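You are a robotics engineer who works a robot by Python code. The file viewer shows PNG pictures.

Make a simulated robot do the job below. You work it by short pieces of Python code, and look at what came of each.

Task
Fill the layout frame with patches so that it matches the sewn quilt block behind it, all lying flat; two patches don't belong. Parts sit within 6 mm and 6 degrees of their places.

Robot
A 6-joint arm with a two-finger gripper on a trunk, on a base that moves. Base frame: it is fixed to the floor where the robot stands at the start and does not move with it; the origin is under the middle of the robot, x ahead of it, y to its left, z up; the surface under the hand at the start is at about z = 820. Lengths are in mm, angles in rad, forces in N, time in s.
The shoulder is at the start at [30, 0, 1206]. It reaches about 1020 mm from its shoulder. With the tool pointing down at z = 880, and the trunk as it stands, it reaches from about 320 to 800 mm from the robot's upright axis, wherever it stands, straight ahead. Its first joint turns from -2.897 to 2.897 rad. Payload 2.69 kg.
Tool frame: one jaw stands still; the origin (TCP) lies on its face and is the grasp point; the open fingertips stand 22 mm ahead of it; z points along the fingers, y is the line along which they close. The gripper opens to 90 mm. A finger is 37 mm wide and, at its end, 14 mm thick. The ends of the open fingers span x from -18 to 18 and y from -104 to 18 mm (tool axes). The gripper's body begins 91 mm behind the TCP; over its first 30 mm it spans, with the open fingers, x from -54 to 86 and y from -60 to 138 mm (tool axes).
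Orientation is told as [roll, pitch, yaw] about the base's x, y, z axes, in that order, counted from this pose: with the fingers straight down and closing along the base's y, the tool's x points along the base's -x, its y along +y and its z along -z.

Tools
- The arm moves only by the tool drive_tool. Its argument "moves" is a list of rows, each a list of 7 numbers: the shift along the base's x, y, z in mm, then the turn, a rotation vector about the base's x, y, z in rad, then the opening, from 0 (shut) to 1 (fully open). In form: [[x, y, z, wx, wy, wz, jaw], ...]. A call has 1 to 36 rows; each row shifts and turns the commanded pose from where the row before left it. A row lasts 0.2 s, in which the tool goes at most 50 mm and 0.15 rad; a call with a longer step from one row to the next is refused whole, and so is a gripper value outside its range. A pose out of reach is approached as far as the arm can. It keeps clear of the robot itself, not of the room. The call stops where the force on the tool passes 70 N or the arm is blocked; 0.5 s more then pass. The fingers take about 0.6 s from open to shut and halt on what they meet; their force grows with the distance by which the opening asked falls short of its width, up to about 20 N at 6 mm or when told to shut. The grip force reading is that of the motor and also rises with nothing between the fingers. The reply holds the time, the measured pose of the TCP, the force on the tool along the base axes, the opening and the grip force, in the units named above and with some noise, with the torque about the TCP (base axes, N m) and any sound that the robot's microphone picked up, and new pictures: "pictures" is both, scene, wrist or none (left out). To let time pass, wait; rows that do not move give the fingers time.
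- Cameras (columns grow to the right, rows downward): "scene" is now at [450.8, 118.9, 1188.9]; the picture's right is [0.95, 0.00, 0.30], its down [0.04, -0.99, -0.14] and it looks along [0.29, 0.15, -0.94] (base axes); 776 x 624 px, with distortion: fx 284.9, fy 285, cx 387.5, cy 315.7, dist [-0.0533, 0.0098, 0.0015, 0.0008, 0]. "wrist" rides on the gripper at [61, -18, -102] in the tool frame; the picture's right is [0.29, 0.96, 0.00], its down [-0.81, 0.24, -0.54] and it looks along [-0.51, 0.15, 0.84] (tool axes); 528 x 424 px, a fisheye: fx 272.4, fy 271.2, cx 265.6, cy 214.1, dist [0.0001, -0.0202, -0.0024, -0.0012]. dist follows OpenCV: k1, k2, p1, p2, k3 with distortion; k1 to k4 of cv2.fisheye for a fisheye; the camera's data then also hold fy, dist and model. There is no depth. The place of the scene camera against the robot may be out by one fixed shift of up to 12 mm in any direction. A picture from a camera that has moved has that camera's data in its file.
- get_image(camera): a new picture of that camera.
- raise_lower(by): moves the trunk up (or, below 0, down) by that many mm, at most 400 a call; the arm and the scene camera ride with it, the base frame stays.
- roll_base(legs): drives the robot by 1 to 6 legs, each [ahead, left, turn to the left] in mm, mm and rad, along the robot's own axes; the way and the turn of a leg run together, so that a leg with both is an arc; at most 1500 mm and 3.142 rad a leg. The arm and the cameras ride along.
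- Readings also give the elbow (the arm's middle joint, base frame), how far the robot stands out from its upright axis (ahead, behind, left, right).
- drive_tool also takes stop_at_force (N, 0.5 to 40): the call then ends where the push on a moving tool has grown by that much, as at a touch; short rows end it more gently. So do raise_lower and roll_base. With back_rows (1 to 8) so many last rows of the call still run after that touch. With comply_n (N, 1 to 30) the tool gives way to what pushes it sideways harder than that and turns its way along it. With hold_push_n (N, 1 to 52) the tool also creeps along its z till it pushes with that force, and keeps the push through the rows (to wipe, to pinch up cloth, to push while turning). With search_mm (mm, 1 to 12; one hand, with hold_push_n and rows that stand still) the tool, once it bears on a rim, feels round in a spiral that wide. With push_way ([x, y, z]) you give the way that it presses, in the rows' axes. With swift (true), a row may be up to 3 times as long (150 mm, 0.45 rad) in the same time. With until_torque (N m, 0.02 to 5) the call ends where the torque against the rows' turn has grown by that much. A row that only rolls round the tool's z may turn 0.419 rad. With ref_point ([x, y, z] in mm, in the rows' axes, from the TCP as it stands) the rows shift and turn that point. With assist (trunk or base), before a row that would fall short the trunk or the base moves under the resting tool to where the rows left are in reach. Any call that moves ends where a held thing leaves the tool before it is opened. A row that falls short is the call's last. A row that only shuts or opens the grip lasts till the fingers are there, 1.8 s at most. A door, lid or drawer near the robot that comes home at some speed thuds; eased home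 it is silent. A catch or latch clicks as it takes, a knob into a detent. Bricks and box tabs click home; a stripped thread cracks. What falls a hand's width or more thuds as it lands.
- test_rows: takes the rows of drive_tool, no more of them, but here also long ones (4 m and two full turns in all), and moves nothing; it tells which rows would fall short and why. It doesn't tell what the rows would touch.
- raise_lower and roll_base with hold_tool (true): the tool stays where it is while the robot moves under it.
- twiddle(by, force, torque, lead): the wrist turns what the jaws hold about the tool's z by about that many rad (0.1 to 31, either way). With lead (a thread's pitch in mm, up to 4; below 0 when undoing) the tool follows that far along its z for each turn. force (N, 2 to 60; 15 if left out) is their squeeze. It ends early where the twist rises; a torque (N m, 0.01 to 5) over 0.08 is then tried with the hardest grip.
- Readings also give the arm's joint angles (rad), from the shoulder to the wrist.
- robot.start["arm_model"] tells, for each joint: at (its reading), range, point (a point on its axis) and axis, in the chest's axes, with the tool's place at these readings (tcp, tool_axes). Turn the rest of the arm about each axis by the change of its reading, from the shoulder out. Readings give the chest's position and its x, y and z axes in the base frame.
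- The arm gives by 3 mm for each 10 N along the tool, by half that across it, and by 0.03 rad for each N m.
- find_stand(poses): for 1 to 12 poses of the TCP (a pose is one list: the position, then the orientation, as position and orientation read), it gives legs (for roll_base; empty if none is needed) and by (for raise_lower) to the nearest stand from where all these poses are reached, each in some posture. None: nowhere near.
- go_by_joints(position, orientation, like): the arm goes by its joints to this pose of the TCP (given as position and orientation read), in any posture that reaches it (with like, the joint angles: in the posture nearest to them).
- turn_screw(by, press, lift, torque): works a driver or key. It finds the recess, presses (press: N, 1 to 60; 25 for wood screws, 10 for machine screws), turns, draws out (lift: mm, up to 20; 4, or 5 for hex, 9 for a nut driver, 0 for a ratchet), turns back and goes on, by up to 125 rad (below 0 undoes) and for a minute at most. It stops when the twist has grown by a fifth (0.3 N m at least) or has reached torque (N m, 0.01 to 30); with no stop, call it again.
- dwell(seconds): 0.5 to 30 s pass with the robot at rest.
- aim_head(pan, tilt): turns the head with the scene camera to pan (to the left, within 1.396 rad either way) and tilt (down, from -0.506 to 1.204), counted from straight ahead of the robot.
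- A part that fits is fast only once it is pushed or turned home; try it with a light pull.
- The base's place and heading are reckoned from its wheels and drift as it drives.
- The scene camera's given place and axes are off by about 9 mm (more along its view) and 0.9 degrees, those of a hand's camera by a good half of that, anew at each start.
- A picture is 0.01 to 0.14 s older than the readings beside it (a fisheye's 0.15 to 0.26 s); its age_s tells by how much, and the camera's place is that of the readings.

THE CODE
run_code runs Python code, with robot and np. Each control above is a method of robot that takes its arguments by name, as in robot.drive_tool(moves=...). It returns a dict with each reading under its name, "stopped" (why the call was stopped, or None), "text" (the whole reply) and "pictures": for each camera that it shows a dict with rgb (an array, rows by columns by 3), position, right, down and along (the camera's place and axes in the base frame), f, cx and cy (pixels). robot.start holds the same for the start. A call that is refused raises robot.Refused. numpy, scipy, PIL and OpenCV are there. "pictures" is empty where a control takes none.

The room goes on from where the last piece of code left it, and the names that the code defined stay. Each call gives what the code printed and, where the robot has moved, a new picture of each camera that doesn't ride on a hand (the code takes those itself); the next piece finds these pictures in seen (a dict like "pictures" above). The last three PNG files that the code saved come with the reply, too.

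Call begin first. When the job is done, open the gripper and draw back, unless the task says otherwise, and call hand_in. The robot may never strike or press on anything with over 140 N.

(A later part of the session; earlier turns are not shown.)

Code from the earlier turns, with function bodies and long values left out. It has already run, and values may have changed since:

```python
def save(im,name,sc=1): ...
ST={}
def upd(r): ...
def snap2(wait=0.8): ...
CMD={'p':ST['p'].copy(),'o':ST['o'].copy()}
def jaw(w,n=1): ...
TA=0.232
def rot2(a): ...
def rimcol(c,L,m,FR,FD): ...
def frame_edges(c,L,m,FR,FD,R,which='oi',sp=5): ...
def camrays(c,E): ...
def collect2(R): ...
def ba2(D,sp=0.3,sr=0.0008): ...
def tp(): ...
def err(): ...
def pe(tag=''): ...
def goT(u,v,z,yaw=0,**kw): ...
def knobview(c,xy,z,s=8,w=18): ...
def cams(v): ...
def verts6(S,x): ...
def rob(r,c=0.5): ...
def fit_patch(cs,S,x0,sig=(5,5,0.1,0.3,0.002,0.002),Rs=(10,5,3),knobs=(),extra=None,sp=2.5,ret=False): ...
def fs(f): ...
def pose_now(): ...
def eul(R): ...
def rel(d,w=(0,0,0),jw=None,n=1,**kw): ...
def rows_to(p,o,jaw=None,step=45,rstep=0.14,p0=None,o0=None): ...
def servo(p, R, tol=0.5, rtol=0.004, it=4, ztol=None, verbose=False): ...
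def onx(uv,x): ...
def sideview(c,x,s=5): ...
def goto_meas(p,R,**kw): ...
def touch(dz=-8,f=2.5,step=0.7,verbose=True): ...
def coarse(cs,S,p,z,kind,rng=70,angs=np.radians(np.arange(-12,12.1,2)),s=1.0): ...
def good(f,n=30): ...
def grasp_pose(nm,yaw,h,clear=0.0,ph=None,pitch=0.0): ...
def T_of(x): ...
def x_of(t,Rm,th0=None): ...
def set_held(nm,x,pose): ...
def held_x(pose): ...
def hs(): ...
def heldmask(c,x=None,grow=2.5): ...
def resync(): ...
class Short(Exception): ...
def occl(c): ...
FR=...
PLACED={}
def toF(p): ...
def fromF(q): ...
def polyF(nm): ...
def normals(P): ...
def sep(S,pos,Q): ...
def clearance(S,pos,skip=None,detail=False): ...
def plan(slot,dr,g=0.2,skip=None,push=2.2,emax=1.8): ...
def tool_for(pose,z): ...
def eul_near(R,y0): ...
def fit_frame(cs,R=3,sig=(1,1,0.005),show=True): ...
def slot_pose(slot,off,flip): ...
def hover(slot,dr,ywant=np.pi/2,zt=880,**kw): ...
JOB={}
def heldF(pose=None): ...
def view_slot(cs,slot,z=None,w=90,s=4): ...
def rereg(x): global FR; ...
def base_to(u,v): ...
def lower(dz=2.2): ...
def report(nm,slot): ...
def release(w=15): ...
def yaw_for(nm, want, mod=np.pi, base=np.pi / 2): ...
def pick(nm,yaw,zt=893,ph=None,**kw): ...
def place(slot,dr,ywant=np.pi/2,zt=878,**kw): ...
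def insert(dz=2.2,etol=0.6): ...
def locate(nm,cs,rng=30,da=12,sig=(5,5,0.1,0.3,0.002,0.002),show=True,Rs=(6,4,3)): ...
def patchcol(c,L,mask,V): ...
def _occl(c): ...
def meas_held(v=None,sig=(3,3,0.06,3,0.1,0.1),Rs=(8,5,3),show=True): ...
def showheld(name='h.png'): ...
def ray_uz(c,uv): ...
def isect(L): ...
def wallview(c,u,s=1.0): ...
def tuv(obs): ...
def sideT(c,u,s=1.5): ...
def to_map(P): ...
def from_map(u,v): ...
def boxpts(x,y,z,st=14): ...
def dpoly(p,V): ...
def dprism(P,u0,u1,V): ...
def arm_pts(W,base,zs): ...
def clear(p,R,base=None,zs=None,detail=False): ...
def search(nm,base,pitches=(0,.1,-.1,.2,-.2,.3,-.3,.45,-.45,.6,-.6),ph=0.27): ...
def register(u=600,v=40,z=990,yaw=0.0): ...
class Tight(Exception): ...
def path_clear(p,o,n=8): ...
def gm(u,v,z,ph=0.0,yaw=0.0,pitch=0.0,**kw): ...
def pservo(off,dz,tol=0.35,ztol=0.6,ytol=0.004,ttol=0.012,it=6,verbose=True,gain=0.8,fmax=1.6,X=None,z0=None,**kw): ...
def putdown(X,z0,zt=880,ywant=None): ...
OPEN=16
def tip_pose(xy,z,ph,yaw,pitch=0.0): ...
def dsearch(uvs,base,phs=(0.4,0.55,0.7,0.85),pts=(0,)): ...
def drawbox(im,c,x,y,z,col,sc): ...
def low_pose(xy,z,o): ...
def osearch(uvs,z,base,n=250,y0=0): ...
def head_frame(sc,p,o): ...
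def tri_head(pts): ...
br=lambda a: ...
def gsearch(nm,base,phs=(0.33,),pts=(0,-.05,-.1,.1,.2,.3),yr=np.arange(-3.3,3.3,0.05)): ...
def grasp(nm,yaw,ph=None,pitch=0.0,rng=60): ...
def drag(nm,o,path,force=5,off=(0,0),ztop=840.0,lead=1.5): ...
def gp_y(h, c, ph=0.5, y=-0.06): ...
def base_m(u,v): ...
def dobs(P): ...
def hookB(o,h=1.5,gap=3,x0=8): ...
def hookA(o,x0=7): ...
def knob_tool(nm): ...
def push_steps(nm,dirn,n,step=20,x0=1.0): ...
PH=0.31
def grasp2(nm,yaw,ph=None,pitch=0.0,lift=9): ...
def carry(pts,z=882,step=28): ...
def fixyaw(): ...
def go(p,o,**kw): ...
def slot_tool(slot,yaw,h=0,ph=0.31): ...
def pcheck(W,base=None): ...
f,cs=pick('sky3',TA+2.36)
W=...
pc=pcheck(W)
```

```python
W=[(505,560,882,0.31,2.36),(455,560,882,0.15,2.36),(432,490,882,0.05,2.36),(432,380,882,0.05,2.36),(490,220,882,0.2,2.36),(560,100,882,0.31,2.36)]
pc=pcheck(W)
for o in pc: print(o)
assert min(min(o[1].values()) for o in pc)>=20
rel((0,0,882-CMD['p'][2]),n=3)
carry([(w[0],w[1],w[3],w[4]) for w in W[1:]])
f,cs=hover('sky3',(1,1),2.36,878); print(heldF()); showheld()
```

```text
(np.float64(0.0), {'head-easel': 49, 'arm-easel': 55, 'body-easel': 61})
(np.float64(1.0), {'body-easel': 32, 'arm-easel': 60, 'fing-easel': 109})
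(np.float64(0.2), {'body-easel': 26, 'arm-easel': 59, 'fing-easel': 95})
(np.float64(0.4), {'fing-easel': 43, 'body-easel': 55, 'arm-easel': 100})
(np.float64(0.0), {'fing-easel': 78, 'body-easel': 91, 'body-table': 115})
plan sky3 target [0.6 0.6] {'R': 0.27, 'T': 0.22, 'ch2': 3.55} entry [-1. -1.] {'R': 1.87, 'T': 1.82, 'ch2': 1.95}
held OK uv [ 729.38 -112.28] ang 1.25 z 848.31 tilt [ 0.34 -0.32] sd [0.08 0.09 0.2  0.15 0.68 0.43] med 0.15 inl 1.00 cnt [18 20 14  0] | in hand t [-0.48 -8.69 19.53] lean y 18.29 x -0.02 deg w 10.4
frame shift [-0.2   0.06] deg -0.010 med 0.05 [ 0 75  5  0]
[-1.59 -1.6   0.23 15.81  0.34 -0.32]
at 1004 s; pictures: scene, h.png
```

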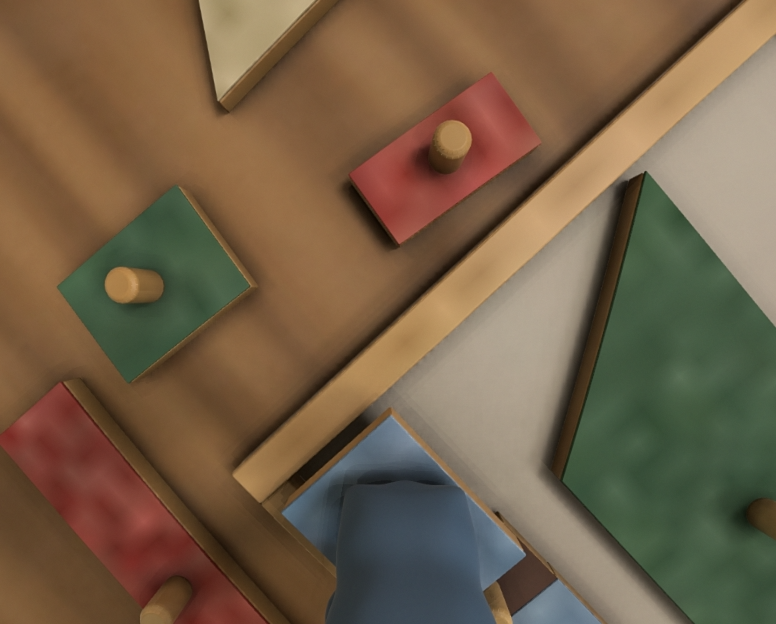

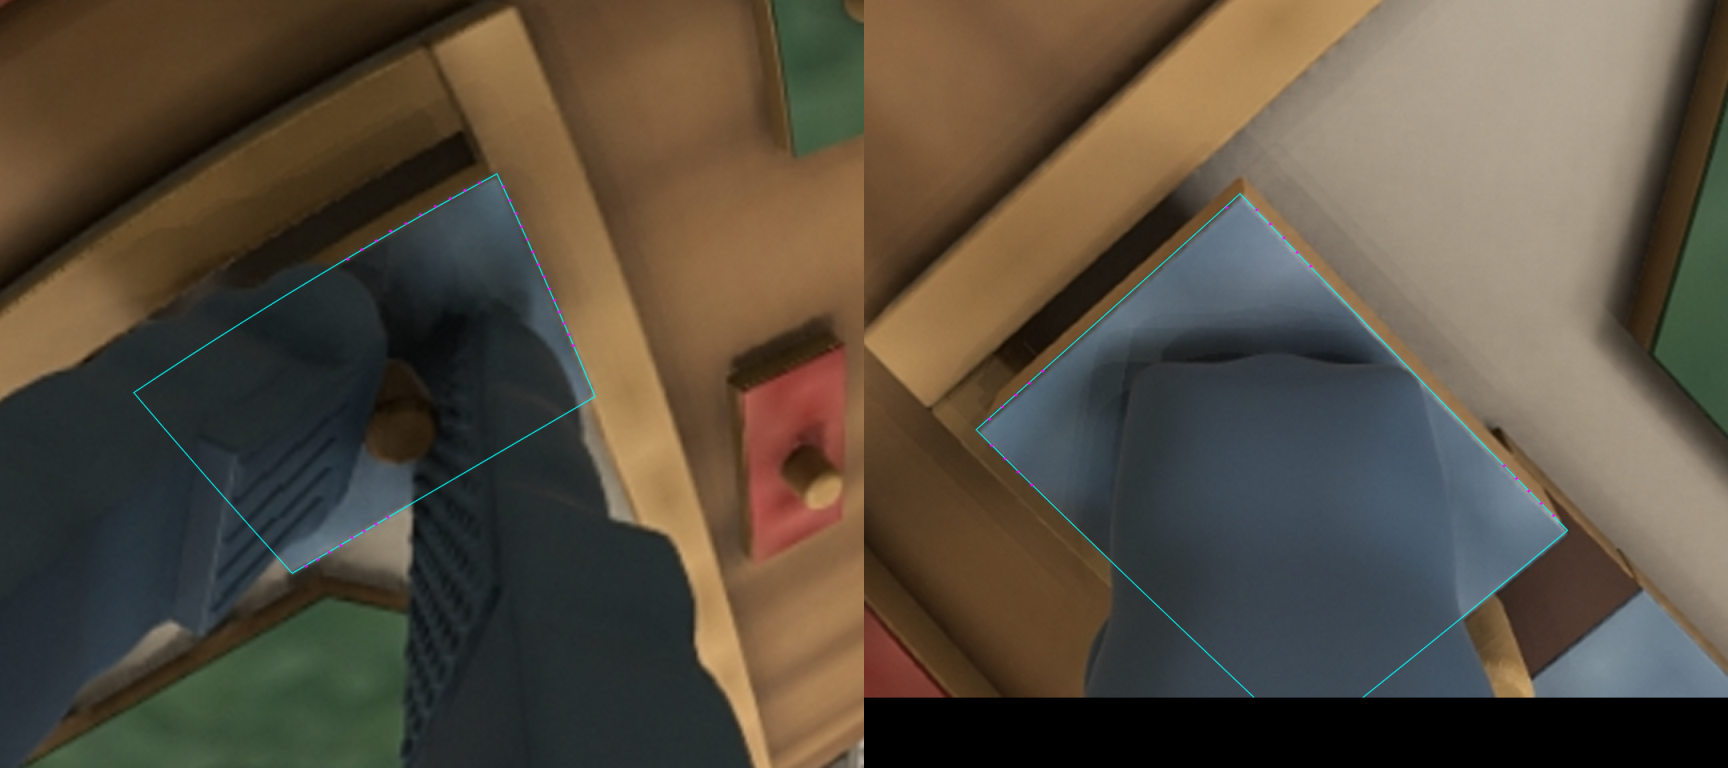

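```python
JOB['t']=np.array([-0.2,0.6])
f,cs=insert()
save(view_slot(cs,'sky3'),'a.png')
```

```text
entry [-0.49 -1.33  0.23 10.89  0.47 -0.02]
down  [-0.65 -0.79  0.21  2.07  0.47  0.01]
home  True [-0.11  0.56  0.23  2.58 -0.12 -0.03] [-0.13, 0.12, -0.39]
open 15.4 [0.5, -0.16, -0.13] [-0.88  0.14  0.22  2.07 -0.09  0.03]
sky3 OK uv [ 731.19 -112.63] ang 1.00 z 832.66 tilt [-0.6  -0.47] sd [0.08 0.09 0.2  0.22 0.66 0.51] med 0.09 inl 0.96 cnt [27 29 17  1] moved 1.16
frame shift [-0.29  0.14] deg -0.005 med 0.07 [ 0 45  9  0]
>> sky3 off [-1.22  0.21] deg -0.01 {'R': 2.08, 'T': 0.6, 'ch2': 1.74}
at 1020 s; pictures: scene, a.png
```

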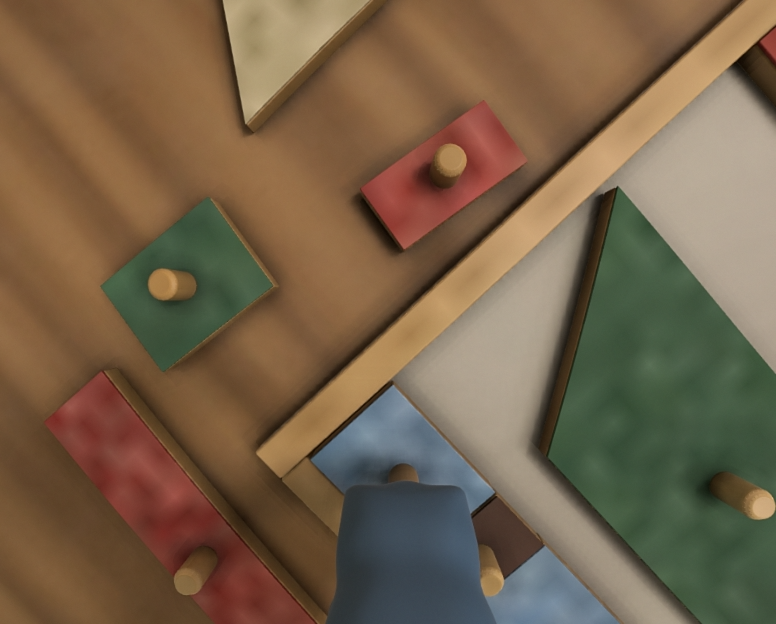

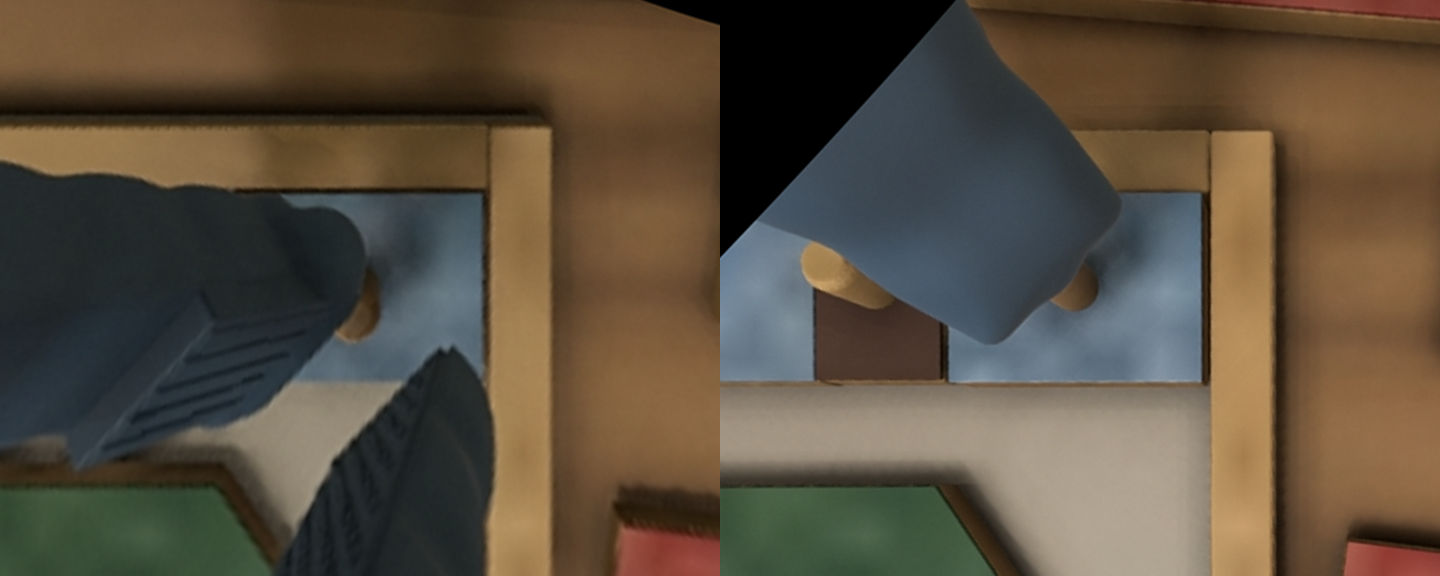

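```python
print([(y,clear(*grasp_pose('triN',TA+y,0,0),detail=True)) for y in (3.1,3.3,3.5,3.7)])
print([j['range'] for j in robot.start['arm_model']['joints']] if 'joints' in robot.start['arm_model'] else robot.start['arm_model'])
for W in ([(560,100,893,0.31,2.36),(490,200,893,0.2,2.9),(430,340,893,0.2,3.3),(430,440,893,0.31,3.3),(470,480,893,0.31,3.3)],
          [(560,100,893,0.31,2.36),(490,200,893,0.2,2.9),(420,340,893,0.31,3.5),(420,440,893,0.31,3.5),(470,480,893,0.31,3.5)]):
    for o in pcheck(W): print(o)
    print()
```

```text
[(3.1, {'arm-easel': 47, 'head-easel': 47, 'body-easel': 60}), (3.3, {'head-easel': 32, 'arm-easel': 58, 'body-easel': 65}), (3.5, {'head-easel': 12, 'arm-easel': 68, 'body-easel': 71}), (3.7, {'head-easel': -5, 'body-table': 73, 'arm-easel': 76})]
{'at': [0.03403, 0.12706, 0.0, 2.21849, 0.0, 0.79535, -0.03403], 'range': [[-2.86234, 2.86234], [-1.46608, 2.05949], [0.0, 0.0], [0.03491, 2.56563], [-2.86234, 2.86234], [-2.00713, 2.00713], [-3.00197, 3.00197]], 'point': [[27.9, 0.1, -172.4], [27.6, 0.1, 0.7], [42.7, -0.4, 121.5], [117.3, -3.0, 398.2], [230.6, -6.8, 342.9], [412.8, -13.0, 165.2], [413.0, -13.0, 95.2]], 'axis': [[0.002, -0.0001, -1.0], [0.034, 0.9994, 0.0], [0.0, 0.0, 0.0], [0.034, 0.9994, 0.0], [0.7157, -0.0243, -0.698], [0.0339, 0.9994, -0.0001], [0.0029, -0.0002, -1.0]], 'slides': [False, False, False, False, False, False, False], 'tcp': [413.5, -13.0, -72.8], 'tool_axes': [[-1.0, 0.0, -0.0029], [0.0, 1.0, -0.0002], [0.0029, -0.0002, -1.0]]}
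(np.float64(1.0), {'fing-easel': 100, 'body-easel': 117, 'body-table': 126})
(np.float64(0.8), {'body-easel': 39, 'fing-easel': 96, 'arm-easel': 108})
(np.float64(0.5), {'body-easel': 43, 'arm-easel': 82, 'head-easel': 91})
(np.float64(1.0), {'head-easel': 37, 'body-easel': 56, 'arm-easel': 59})

(np.float64(1.0), {'fing-easel': 100, 'body-easel': 117, 'body-table': 126})
(np.float64(0.7), {'body-easel': 46, 'fing-easel': 103, 'arm-easel': 111})
(np.float64(0.3), {'body-easel': 61, 'head-easel': 101, 'arm-easel': 110})
(np.float64(1.0), {'head-easel': 22, 'body-easel': 61, 'arm-easel': 69})
at 1020 s; pictures: none, as the robot has not moved
```

```python
rel((0,0,893-CMD['p'][2]))
for w in [(560,100,893,0.31,2.36),(490,200,893,0.2,2.9),(425,340,893,0.2,3.25),(425,440,893,0.31,3.25),(465,478,893,0.31,3.25)]:
    r=gm(*w); assert not r['stopped']
print(ST['r']['joint angles'])
f,cs=pick('triN',TA+3.25); showheld()
```

```text
[-1.145, 0.808, 0.0, 1.97, -0.374, 0.621, -2.007]
triN OK uv [473.75 485.54] ang 171.86 z 827.69 tilt [-0.03  0.  ] sd [0.1  0.09 0.1  0.12 0.11 0.11] med 0.11 inl 1.00 cnt [36 24 66] moved 0.2
tip height 0.29 push 3.6 width 10.8 force 20.1
held OK uv [474.53 482.92] ang 170.62 z 836.17 tilt [1.32 1.13] sd [0.17 0.12 0.17 0.18 0.47 0.3 ] med 0.07 inl 1.00 cnt [33 29 38] | in hand t [-0.02 -8.95 18.78] lean y 19.53 x 0.41 deg w 10.8
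held OK uv [474.53 482.92] ang 170.64 z 836.07 tilt [1.32 1.12] sd [0.18 0.12 0.17 0.18 0.49 0.36] med 0.07 inl 1.00 cnt [32 29 34] | in hand t [-0.02 -8.95 18.78] lean y 19.53 x 0.40 deg w 10.8
at 1050 s; pictures: scene, h.png
```

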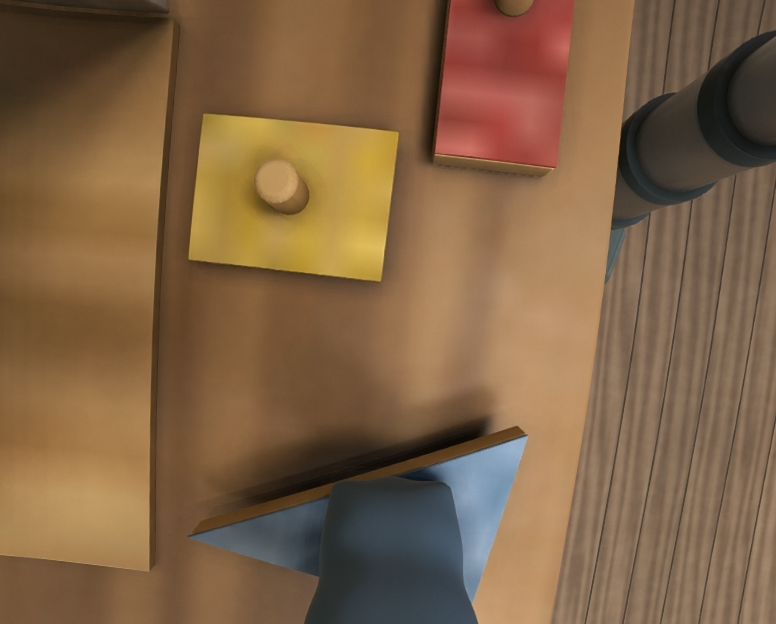

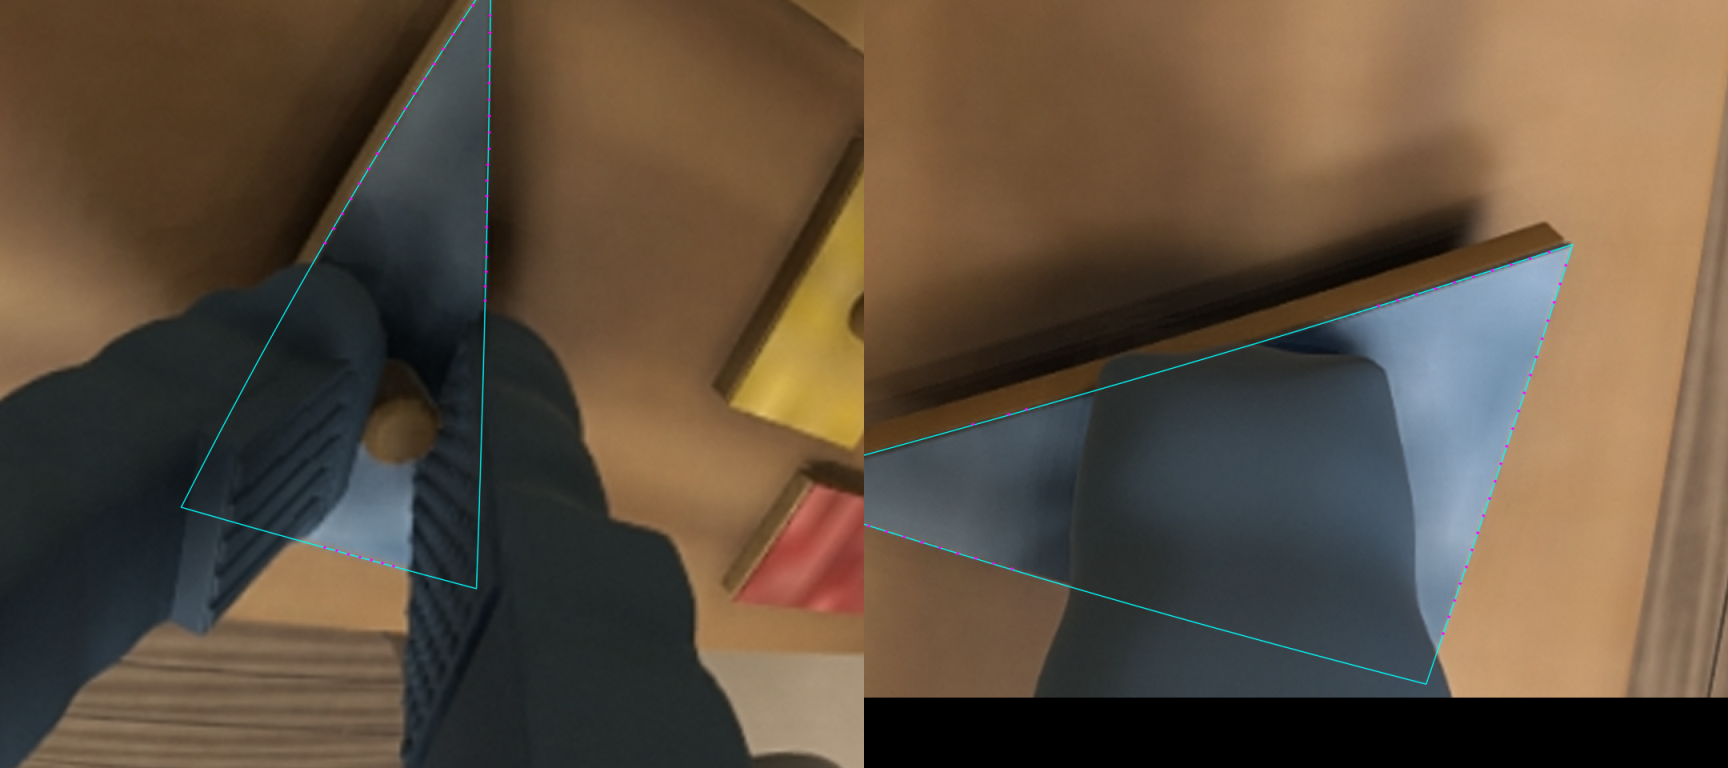

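```python
W=[(470,482,882,0.31,3.25),(435,440,882,0.31,3.25),(432,340,882,0.25,3.25),(490,200,882,0.25,3.0),(580,40,882,0.31,2.2),(620,-30,882,0.31,1.2),(650,-90,882,0.31,0.3)]
pc=pcheck(W)
for o in pc: print(o)
assert min(min(o[1].values()) for o in pc)>=20
rel((0,0,882-CMD['p'][2]),n=3)
carry([(w[0],w[1],w[3],w[4]) for w in W[1:]])
f,cs=hover('triR',(1,1),0.3,878); print(heldF(),CMD['o']); showheld()
```

```text
(np.float64(0.0), {'head-easel': 40, 'arm-easel': 56, 'body-easel': 57})
(np.float64(0.5), {'body-easel': 38, 'arm-easel': 74, 'head-easel': 88})
(np.float64(0.2), {'body-easel': 33, 'fing-easel': 93, 'arm-easel': 95})
(np.float64(0.0), {'fing-easel': 91, 'body-easel': 104, 'body-table': 111})
(np.float64(0.0), {'body-table': 106, 'head-table': 127, 'arm-table': 210})
(np.float64(0.0), {'body-table': 106, 'head-table': 127, 'arm-table': 210})
plan triR target [0.6 0.6] {'R': 0.27, 'ch2': 4.07, 'sky3': 0.25} entry [-1. -1.] {'R': 1.87, 'ch2': 2.47, 'sky3': 1.85}
held OK uv [ 674.31 -123.97] ang 0.89 z 847.73 tilt [-0.7   0.08] sd [0.15 0.11 0.15 0.19 0.47 0.43] med 0.09 inl 1.00 cnt [32 11 43] | in hand t [-0.03 -8.86 19.16] lean y 20.01 x 0.06 deg w 10.8
frame shift [-0.13  0.35] deg 0.001 med 0.03 [ 0 21 62  0]
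[-1.55 -0.87 -0.13 15.24 -0.7   0.08] [0.34243897 0.00486168 0.52483579]
at 1066 s; pictures: scene, h.png
```

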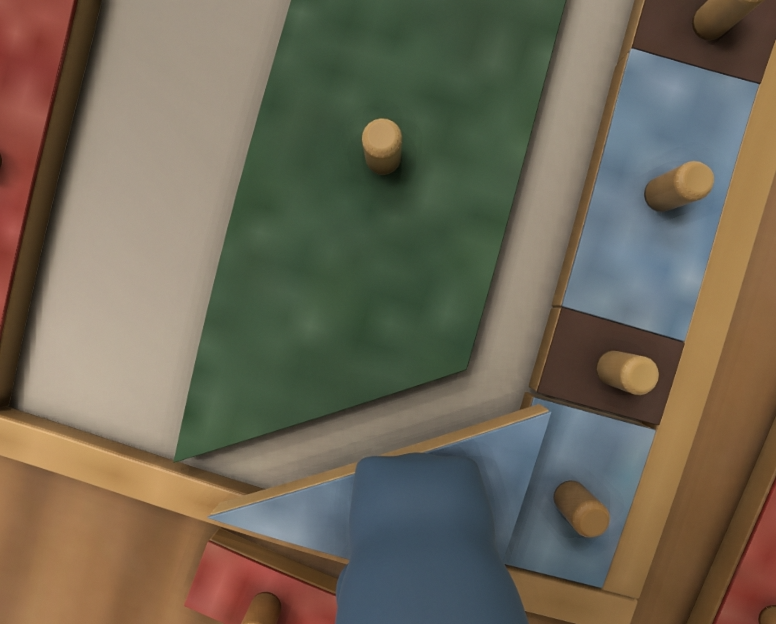

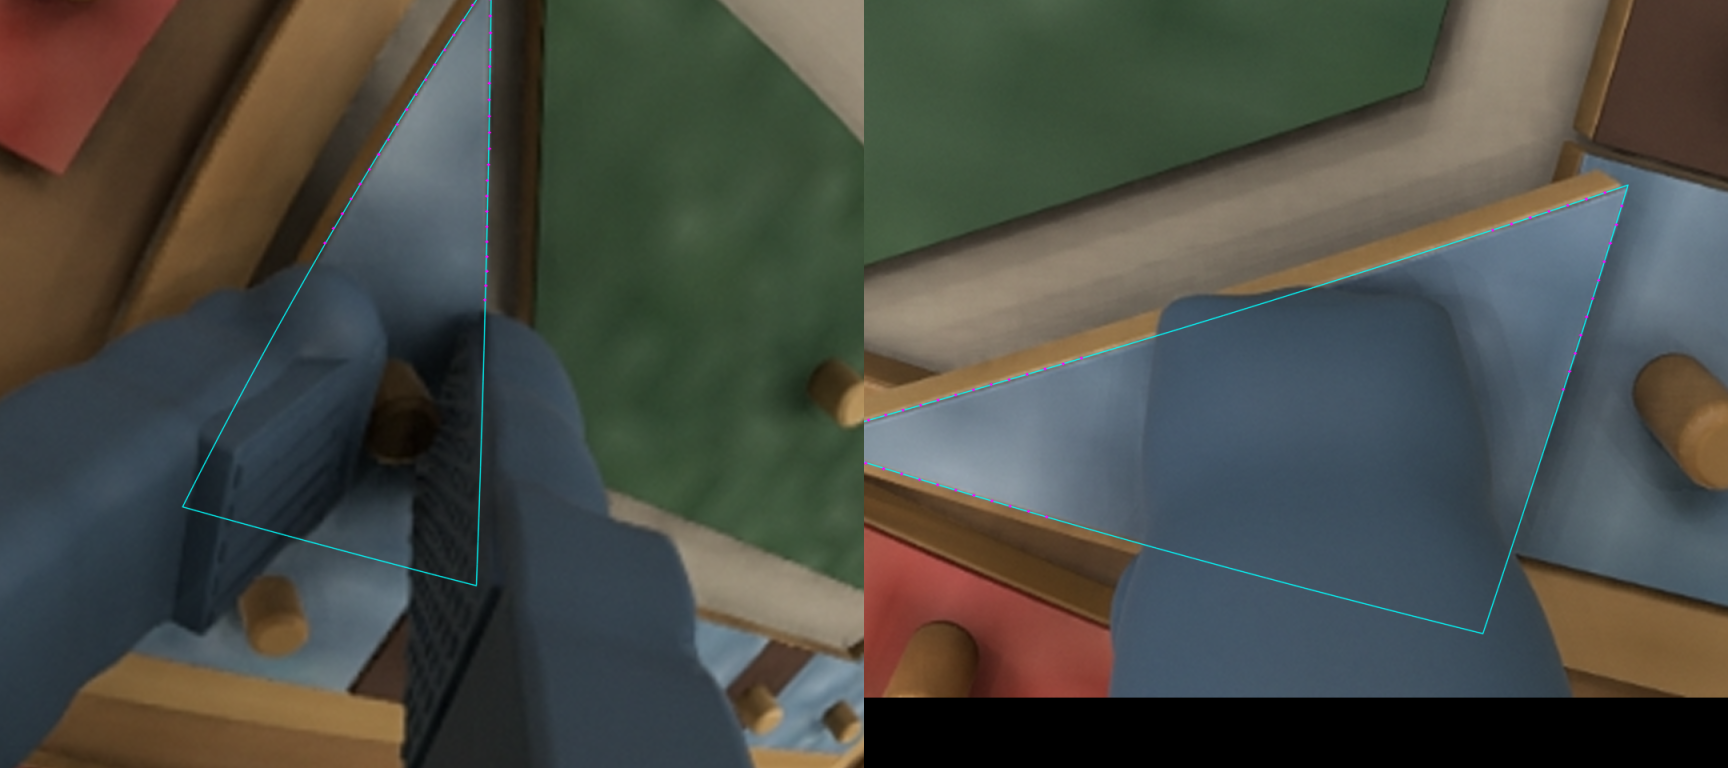

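```python
JOB['t']=np.array([0.55,1.3])
f,cs=insert()
locate('sky3',cs,0); report('sky3','sky3'); locate('roof',cs,0); report('roof','roof')
save(view_slot(cs,'triR'),'a.png')
```

```text
entry [-0.96 -0.81 -0.14 10.3   0.1   0.01]
down  [-0.74 -0.69 -0.13  2.09  0.1   0.03]
home  True [ 0.67  1.33 -0.13  2.27  0.12  0.03] [-1.51, 0.8, 0.21]
open 14.8 [-0.66, 1.19, 0.51] [ 0.58  1.54 -0.14  1.66  0.22  0.1 ]
triN OK uv [ 676.82 -125.92] ang 0.94 z 832.66 tilt [-0.77 -0.36] sd [0.13 0.12 0.1  0.22 0.49 0.59] med 0.08 inl 0.97 cnt [38  5 73] moved 0.37
frame shift [-0.12  0.19] deg -0.011 med 0.03 [ 0 48 83  0]
>> triR off [0.45 1.62] deg -0.07 {'R': 0.39, 'ch2': 3.94, 'sky3': -0.81}
sky3 OK uv [ 731.87 -112.83] ang 1.16 z 832.63 tilt [0.03 0.01] sd [0.17 0.08 0.25 0.17 0.11 0.11] med 0.09 inl 0.95 cnt [ 8  8 36 30] moved 0.71
>> sky3 off [-1.    0.89] deg 0.15 {'R': 1.81, 'T': -0.15, 'ch2': 1.88, 'triR': -0.22}
roof OK uv [631.97 -15.86] ang 1.37 z 832.28 tilt [-0.07 -0.06] sd [0.04 0.08 0.04 0.09 0.07 0.1 ] med 0.11 inl 1.00 cnt [150  79 124  12] moved 0.45
>> roof off [ -3.72 -25.28] deg 0.35 {'R': 4.58}
at 1077 s; pictures: scene, a.png
```

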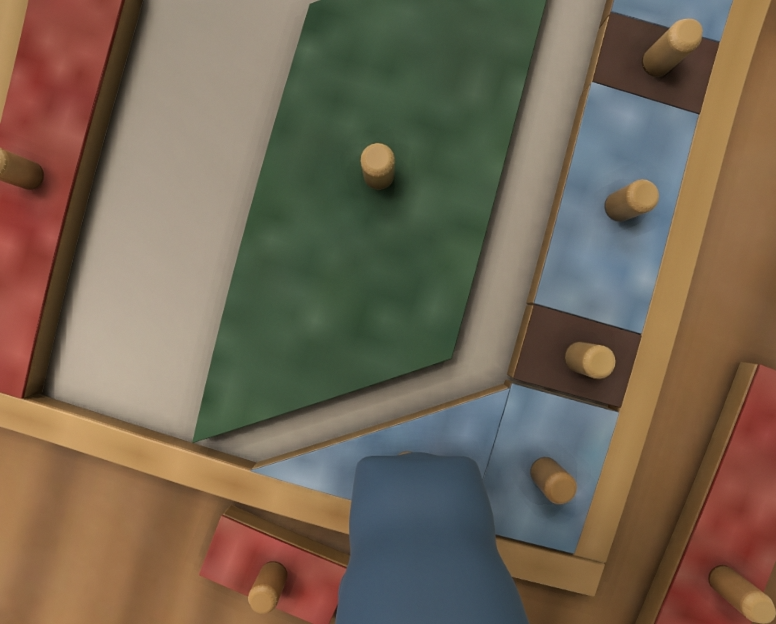

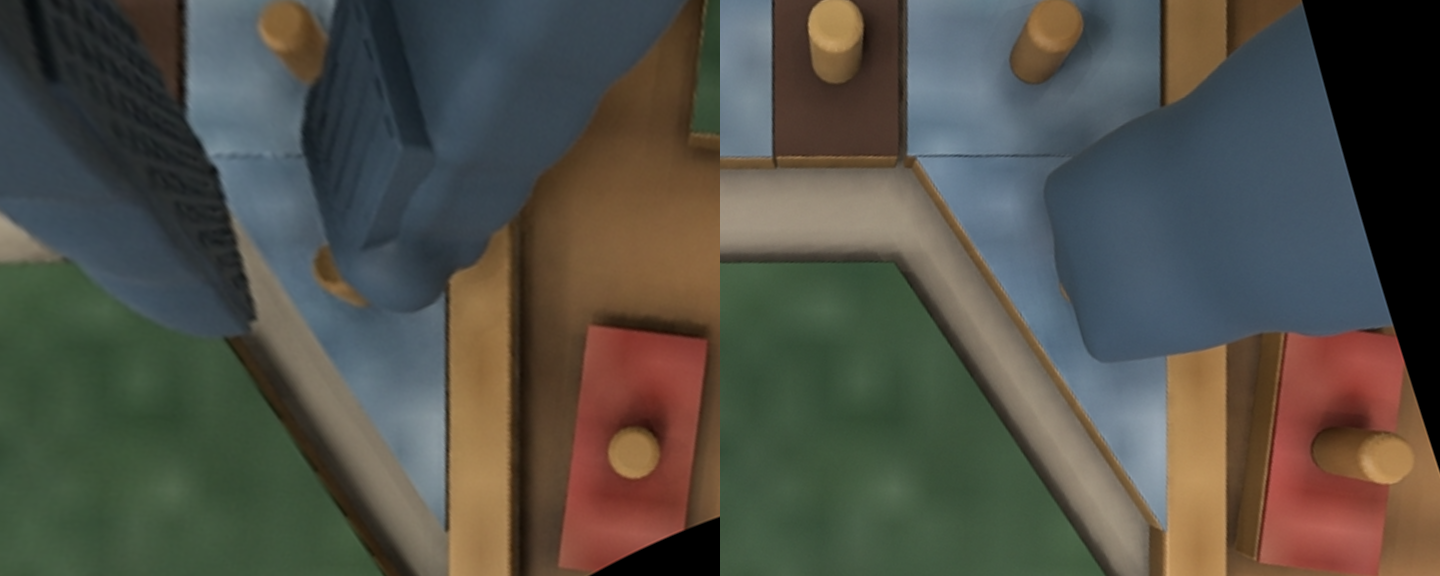

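```python
def pick2(nm,yaw,lift=9,zt=893,ph=None,pitch=0.0,rng=12):
    if CMD['p'][2]<zt-3: rel((0,0,zt-CMD['p'][2]))
    p,R=grasp_pose(nm,yaw,32,2,ph,pitch); o=(PH if ph is None else ph,pitch,yaw); go(np.r_[p[:2],zt],o,jaw=OPEN/90); go(p,o)
    cs=cams(snap2()); f=locate(nm,cs,rng); assert f,'not found'
    p,R=grasp_pose(nm,yaw,30,2.0,ph,pitch); q,Q=tp()
    if np.linalg.norm((p-q)[:2])>5:
        goto_meas(p,R); cs=cams(snap2()); f=locate(nm,cs,15); assert f,'not found'
    return grasp2(nm,yaw,ph,pitch,lift)
f,cs=pick2('roof',yaw_for('roof',np.pi/2),lift=3)
JOB.update(slot='roof',flip=0); print(heldF()); showheld()
```

```text
roof OK uv [632.08 -15.99] ang 1.25 z 832.45 tilt [-0.06 -0.04] sd [0.04 0.11 0.04 0.06 0.05 0.08] med 0.07 inl 0.99 cnt [120  60  74  81] moved 0.16
tip height 0.40 push 3.0 width 10.9 force 16.2
held OK uv [630.49 -15.91] ang 1.07 z 833.52 tilt [-0.12 -0.22] sd [0.03 0.11 0.03 0.06 0.05 0.12] med 0.11 inl 1.00 cnt [127  57  33  71] | in hand t [-0.31 -8.99 19.61] lean y 17.94 x -0.04 deg w 10.9
held OK uv [630.49 -15.91] ang 1.07 z 833.41 tilt [-0.12 -0.24] sd [0.03 0.11 0.03 0.06 0.05 0.12] med 0.11 inl 1.00 cnt [127  57  33  72] | in hand t [-0.31 -8.99 19.61] lean y 17.96 x -0.05 deg w 10.9
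[ -3.69 -26.77   0.05   0.92  -0.12  -0.24]
at 1097 s; pictures: scene, h.png
```

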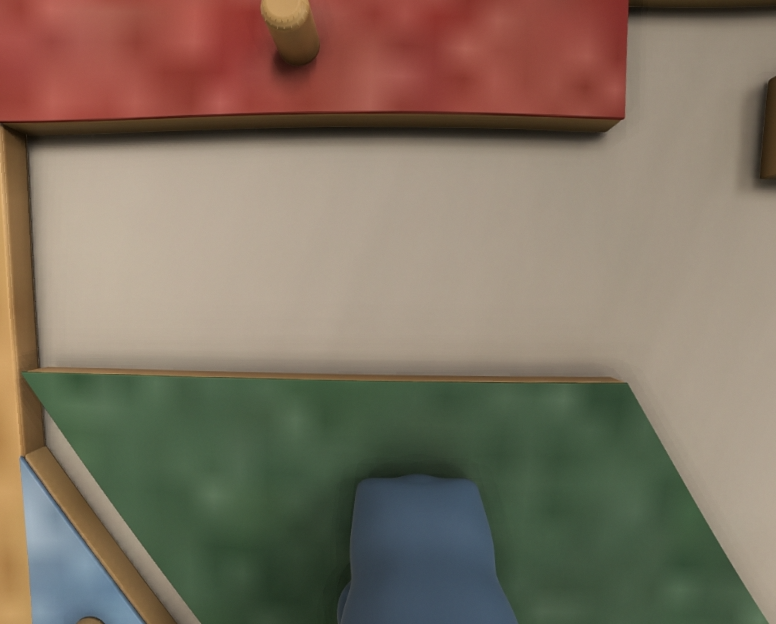

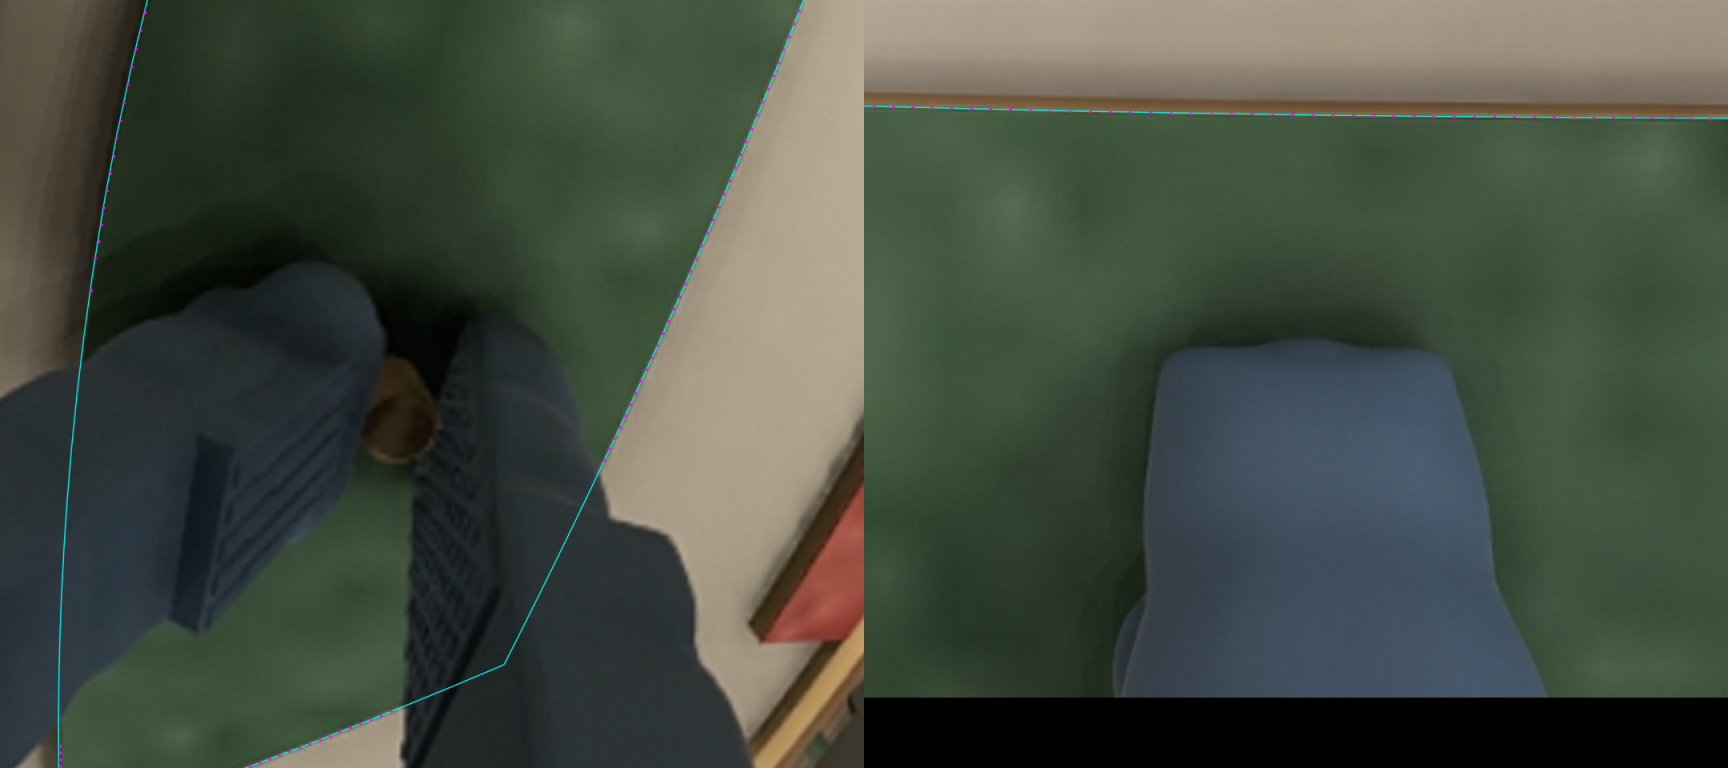

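```python
t,e=plan('roof',(1,1),skip='roof'); JOB.update(t=t,e=e)
q=heldF(); d=rot2(FR[2])@(np.array([-1.5,-2.0])-q[:2])
r=rel((d[0],d[1],1.0),n=8,stop_at_force=4); print(r['stopped'])
f,cs=meas_held(sig=(1,1,0.02,1,0.03,0.03),Rs=(4,3)); print(heldF())
ok=pservo(JOB['t'],2.0,verbose=True); print(ok)
f,cs=release()
save(view_slot(cs,'roof',w=160,s=2.5),'a.png')
```

```text
plan roof target [0.9 0.7] {'R': 0.25, 'sky1': 0.81, 'ch1': 0.8, 'sky2': 0.22, 'triL': 2.88, 'ch2': 0.75, 'sky3': 0.74, 'triR': 0.69} entry [-0.7 -0.9] {'R': 1.85, 'sky1': 2.41, 'ch1': 2.4, 'sky2': 1.82, 'triL': 2.44, 'ch2': 2.35, 'sky3': 2.34, 'triR': 2.91}
None
held OK uv [655.18 -17.07] ang 1.08 z 834.73 tilt [-0.13 -0.25] sd [0.03 0.11 0.03 0.07 0.05 0.12] med 0.12 inl 0.98 cnt [127  56  29  70] | in hand t [-0.27 -8.97 19.61] lean y 17.97 x -0.06 deg w 10.9
[-2.1  -2.1   0.07  2.23 -0.13 -0.25]
    [-2.1  -2.1   0.07  2.23 -0.13 -0.25] [-0.17 -0.31 -0.97]
    [ 0.32  0.91  0.07  1.64 -0.13 -0.26] [ 0.24 -0.38 -1.41]
    [ 0.79  1.09  0.04  2.25 -0.05 -0.25] [-0.39  2.66 -0.78]
    [ 0.77  0.07  0.06  1.85 -0.08 -0.26] [-0.28  2.3  -0.62]
    [ 1.11  0.75  0.06  2.26 -0.06 -0.16] [-1.2   3.34 -1.1 ]
True
open 14.9 [-0.1, 0.19, 0.01] [ 1.67  0.61  0.06  1.9  -0.05 -0.1 ]
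roof OK uv [658.14 -19.8 ] ang 0.65 z 832.58 tilt [-0.15 -0.26] sd [0.04 0.12 0.04 0.07 0.06 0.12] med 0.17 inl 0.91 cnt [122  54  60  83] moved 0.43
frame shift [-0.2   0.02] deg 0.019 med 0.04 [ 0 99 32  0]
>> roof off [0.68 0.81] deg -0.37 {'R': 0.77, 'sky1': -0.08, 'ch1': 0.06, 'sky2': -0.31, 'triL': 2.44, 'ch2': 0.98, 'sky3': 1.03, 'triR': 0.92}
at 1109 s; pictures: scene, a.png
```

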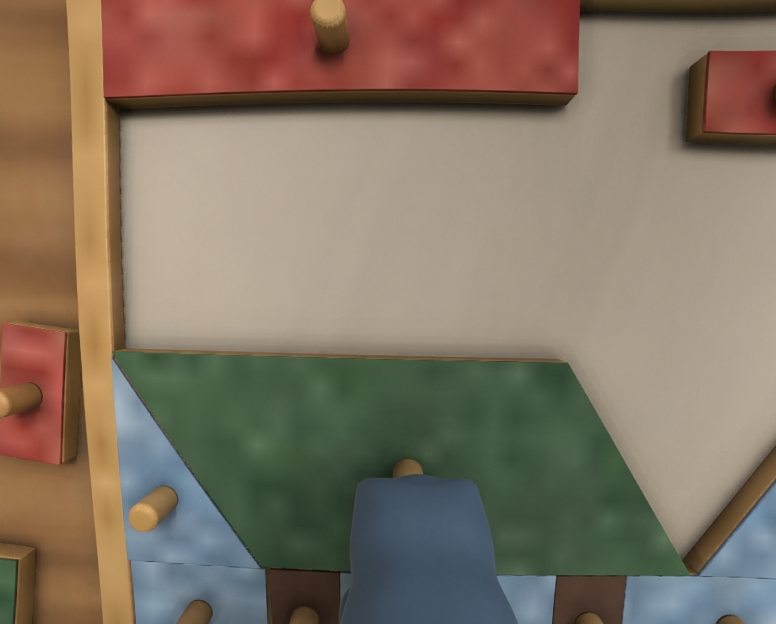

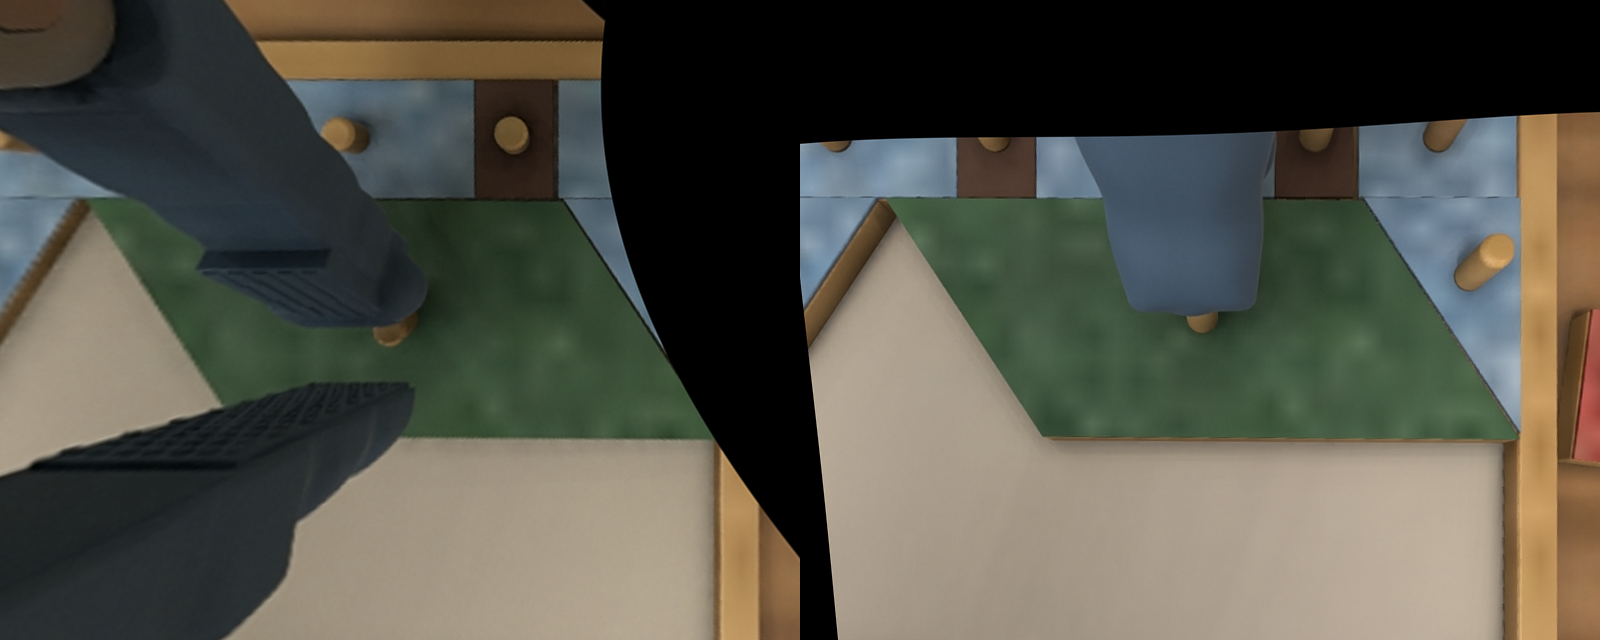

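```python
def nudge(nm,yaw,dist=5,f=2.5,ph=None,zt=893):
    q,Q=tp(); p,R=grasp_pose(nm,yaw,26,1.5,ph); o=(PH if ph is None else ph,0,yaw)
    if np.linalg.norm((q-p)[:2])>8 or abs(CMD['o'][2]-yaw)>0.1:
        if CMD['p'][2]<zt-3: rel((0,0,zt-CMD['p'][2]))
        go(np.r_[p[:2],zt],o,jaw=OPEN/90)
    go(p,o); p,R=grasp_pose(nm,yaw,15,1.5,ph); goto_meas(p,R); servo(p,R,0.9,0.01,it=2)
    p,R=grasp_pose(nm,yaw,3,1.0,ph); r=goto_meas(p,R,n=3,stop_at_force=4); assert not r['stopped'],'hit'
    yh=np.array([-np.sin(yaw),np.cos(yaw),0]); n=int(dist/0.6); 
    r=rel(-yh*dist,n=n,stop_at_force=f); upd(robot.dwell(seconds=0.5)); print('nudge',r['stopped'],ST['r']['mean force'])
    rel(yh*2.0,n=2); rel((0,0,6),n=2); rel((0,0,22))
    cs=cams(snap2()); locate(nm,cs,0,sig=(2,2,0.05,1.5,0.03,0.03),Rs=(5,3)); fit_frame(cs)
    for sl,k in PLACED.items():
        if k==nm: report(nm,sl)
    return cs
cs=nudge('roof',yaw_for('roof',np.pi/2),dist=5)
```

```text
STOPPED stopped in row 6: the force on the tool changed by as much as was asked; the commanded pose now lies on the row's line, as far along as the tool got
nudge stopped in row 6: the force on the tool changed by as much as was asked; the commanded pose now lies on the row's line, as far along as the tool got [-0.28, -0.09, 0.13]
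roof OK uv [658.56 -20.42] ang 0.95 z 832.61 tilt [0.02 0.02] sd [0.04 0.1  0.03 0.06 0.05 0.11] med 0.12 inl 1.00 cnt [121  66  76  83] moved 0.74
frame shift [-0.21 -0.02] deg 0.022 med 0.04 [ 0 98 32  0]
>> roof off [1.31 1.22] deg -0.06 {'R': -0.11, 'sky1': 0.18, 'ch1': 0.18, 'sky2': -0.37, 'triL': 2.9, 'ch2': 0.3, 'sky3': 0.3, 'triR': 0.19}
at 1118 s; pictures: scene
```

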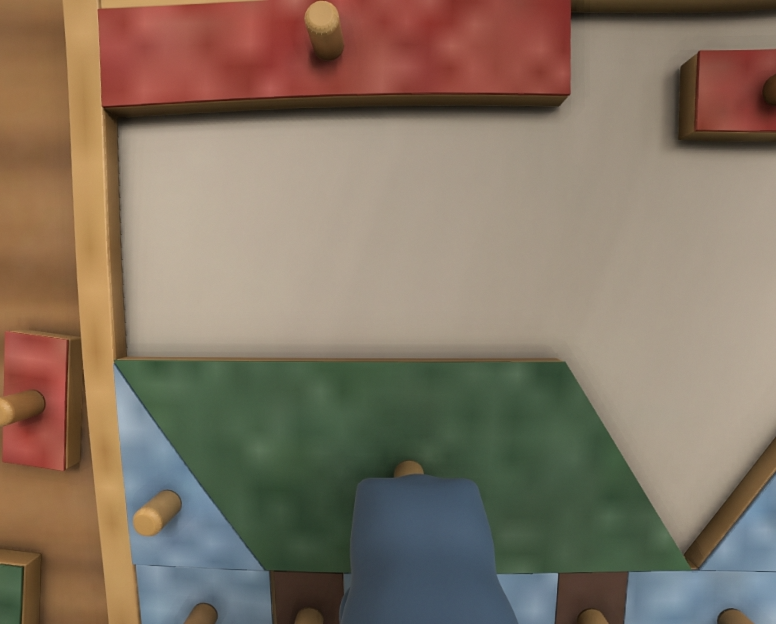

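```python
rel((0,0,893-CMD['p'][2]))
gm(560,100,893,0.31,0.3)
f,cs=pick2('redL',yaw_for('redL',0,base=0))
showheld('g.png')
rel((0,0,882-CMD['p'][2]),n=3)
carry([(520,60,0.31,0)])
f,cs=hover('w3',(1,-1),0,878); print(heldF()); showheld()
```

```text
redL OK uv [475.9  237.07] ang 2.44 z 827.46 tilt [-0.01  0.01] sd [0.08 0.07 0.19 0.13 0.11 0.11] med 0.07 inl 1.00 cnt [22 10  8 45] moved 0.44
tip height 0.14 push 5.7 width 10.9 force 20.8
held OK uv [475.57 238.38] ang 2.61 z 835.93 tilt [-3.41 -0.83] sd [0.06 0.08 0.18 0.1  0.4  0.25] med 0.14 inl 0.99 cnt [45 14 26 28] | in hand t [ 0.46 -9.1  18.64] lean y 21.55 x -0.09 deg w 10.9
held OK uv [475.55 238.37] ang 2.60 z 835.96 tilt [-3.78 -0.97] sd [0.06 0.08 0.18 0.1  0.37 0.25] med 0.15 inl 0.99 cnt [45 14 25 28] | in hand t [ 0.48 -9.1  18.6 ] lean y 21.95 x -0.05 deg w 10.9
plan w3 target [ 0.6 -0.4] {'R': 0.27, 'sill': 0.3} entry [-1.   1.1] {'R': 1.87, 'sill': 1.8}
held OK uv [ 539.65 -131.23] ang 1.08 z 849.68 tilt [0.32 0.13] sd [0.07 0.08 0.18 0.11 0.37 0.23] med 0.12 inl 1.00 cnt [32 14 30 28] | in hand t [ 0.37 -9.18 18.72] lean y 21.85 x -0.11 deg w 10.9
frame shift [-0.04  0.1 ] deg 0.024 med 0.05 [137  37   0   0]
[-1.99  0.37  0.07 17.18  0.32  0.13]
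at 1149 s; pictures: scene, g.png, h.png
```

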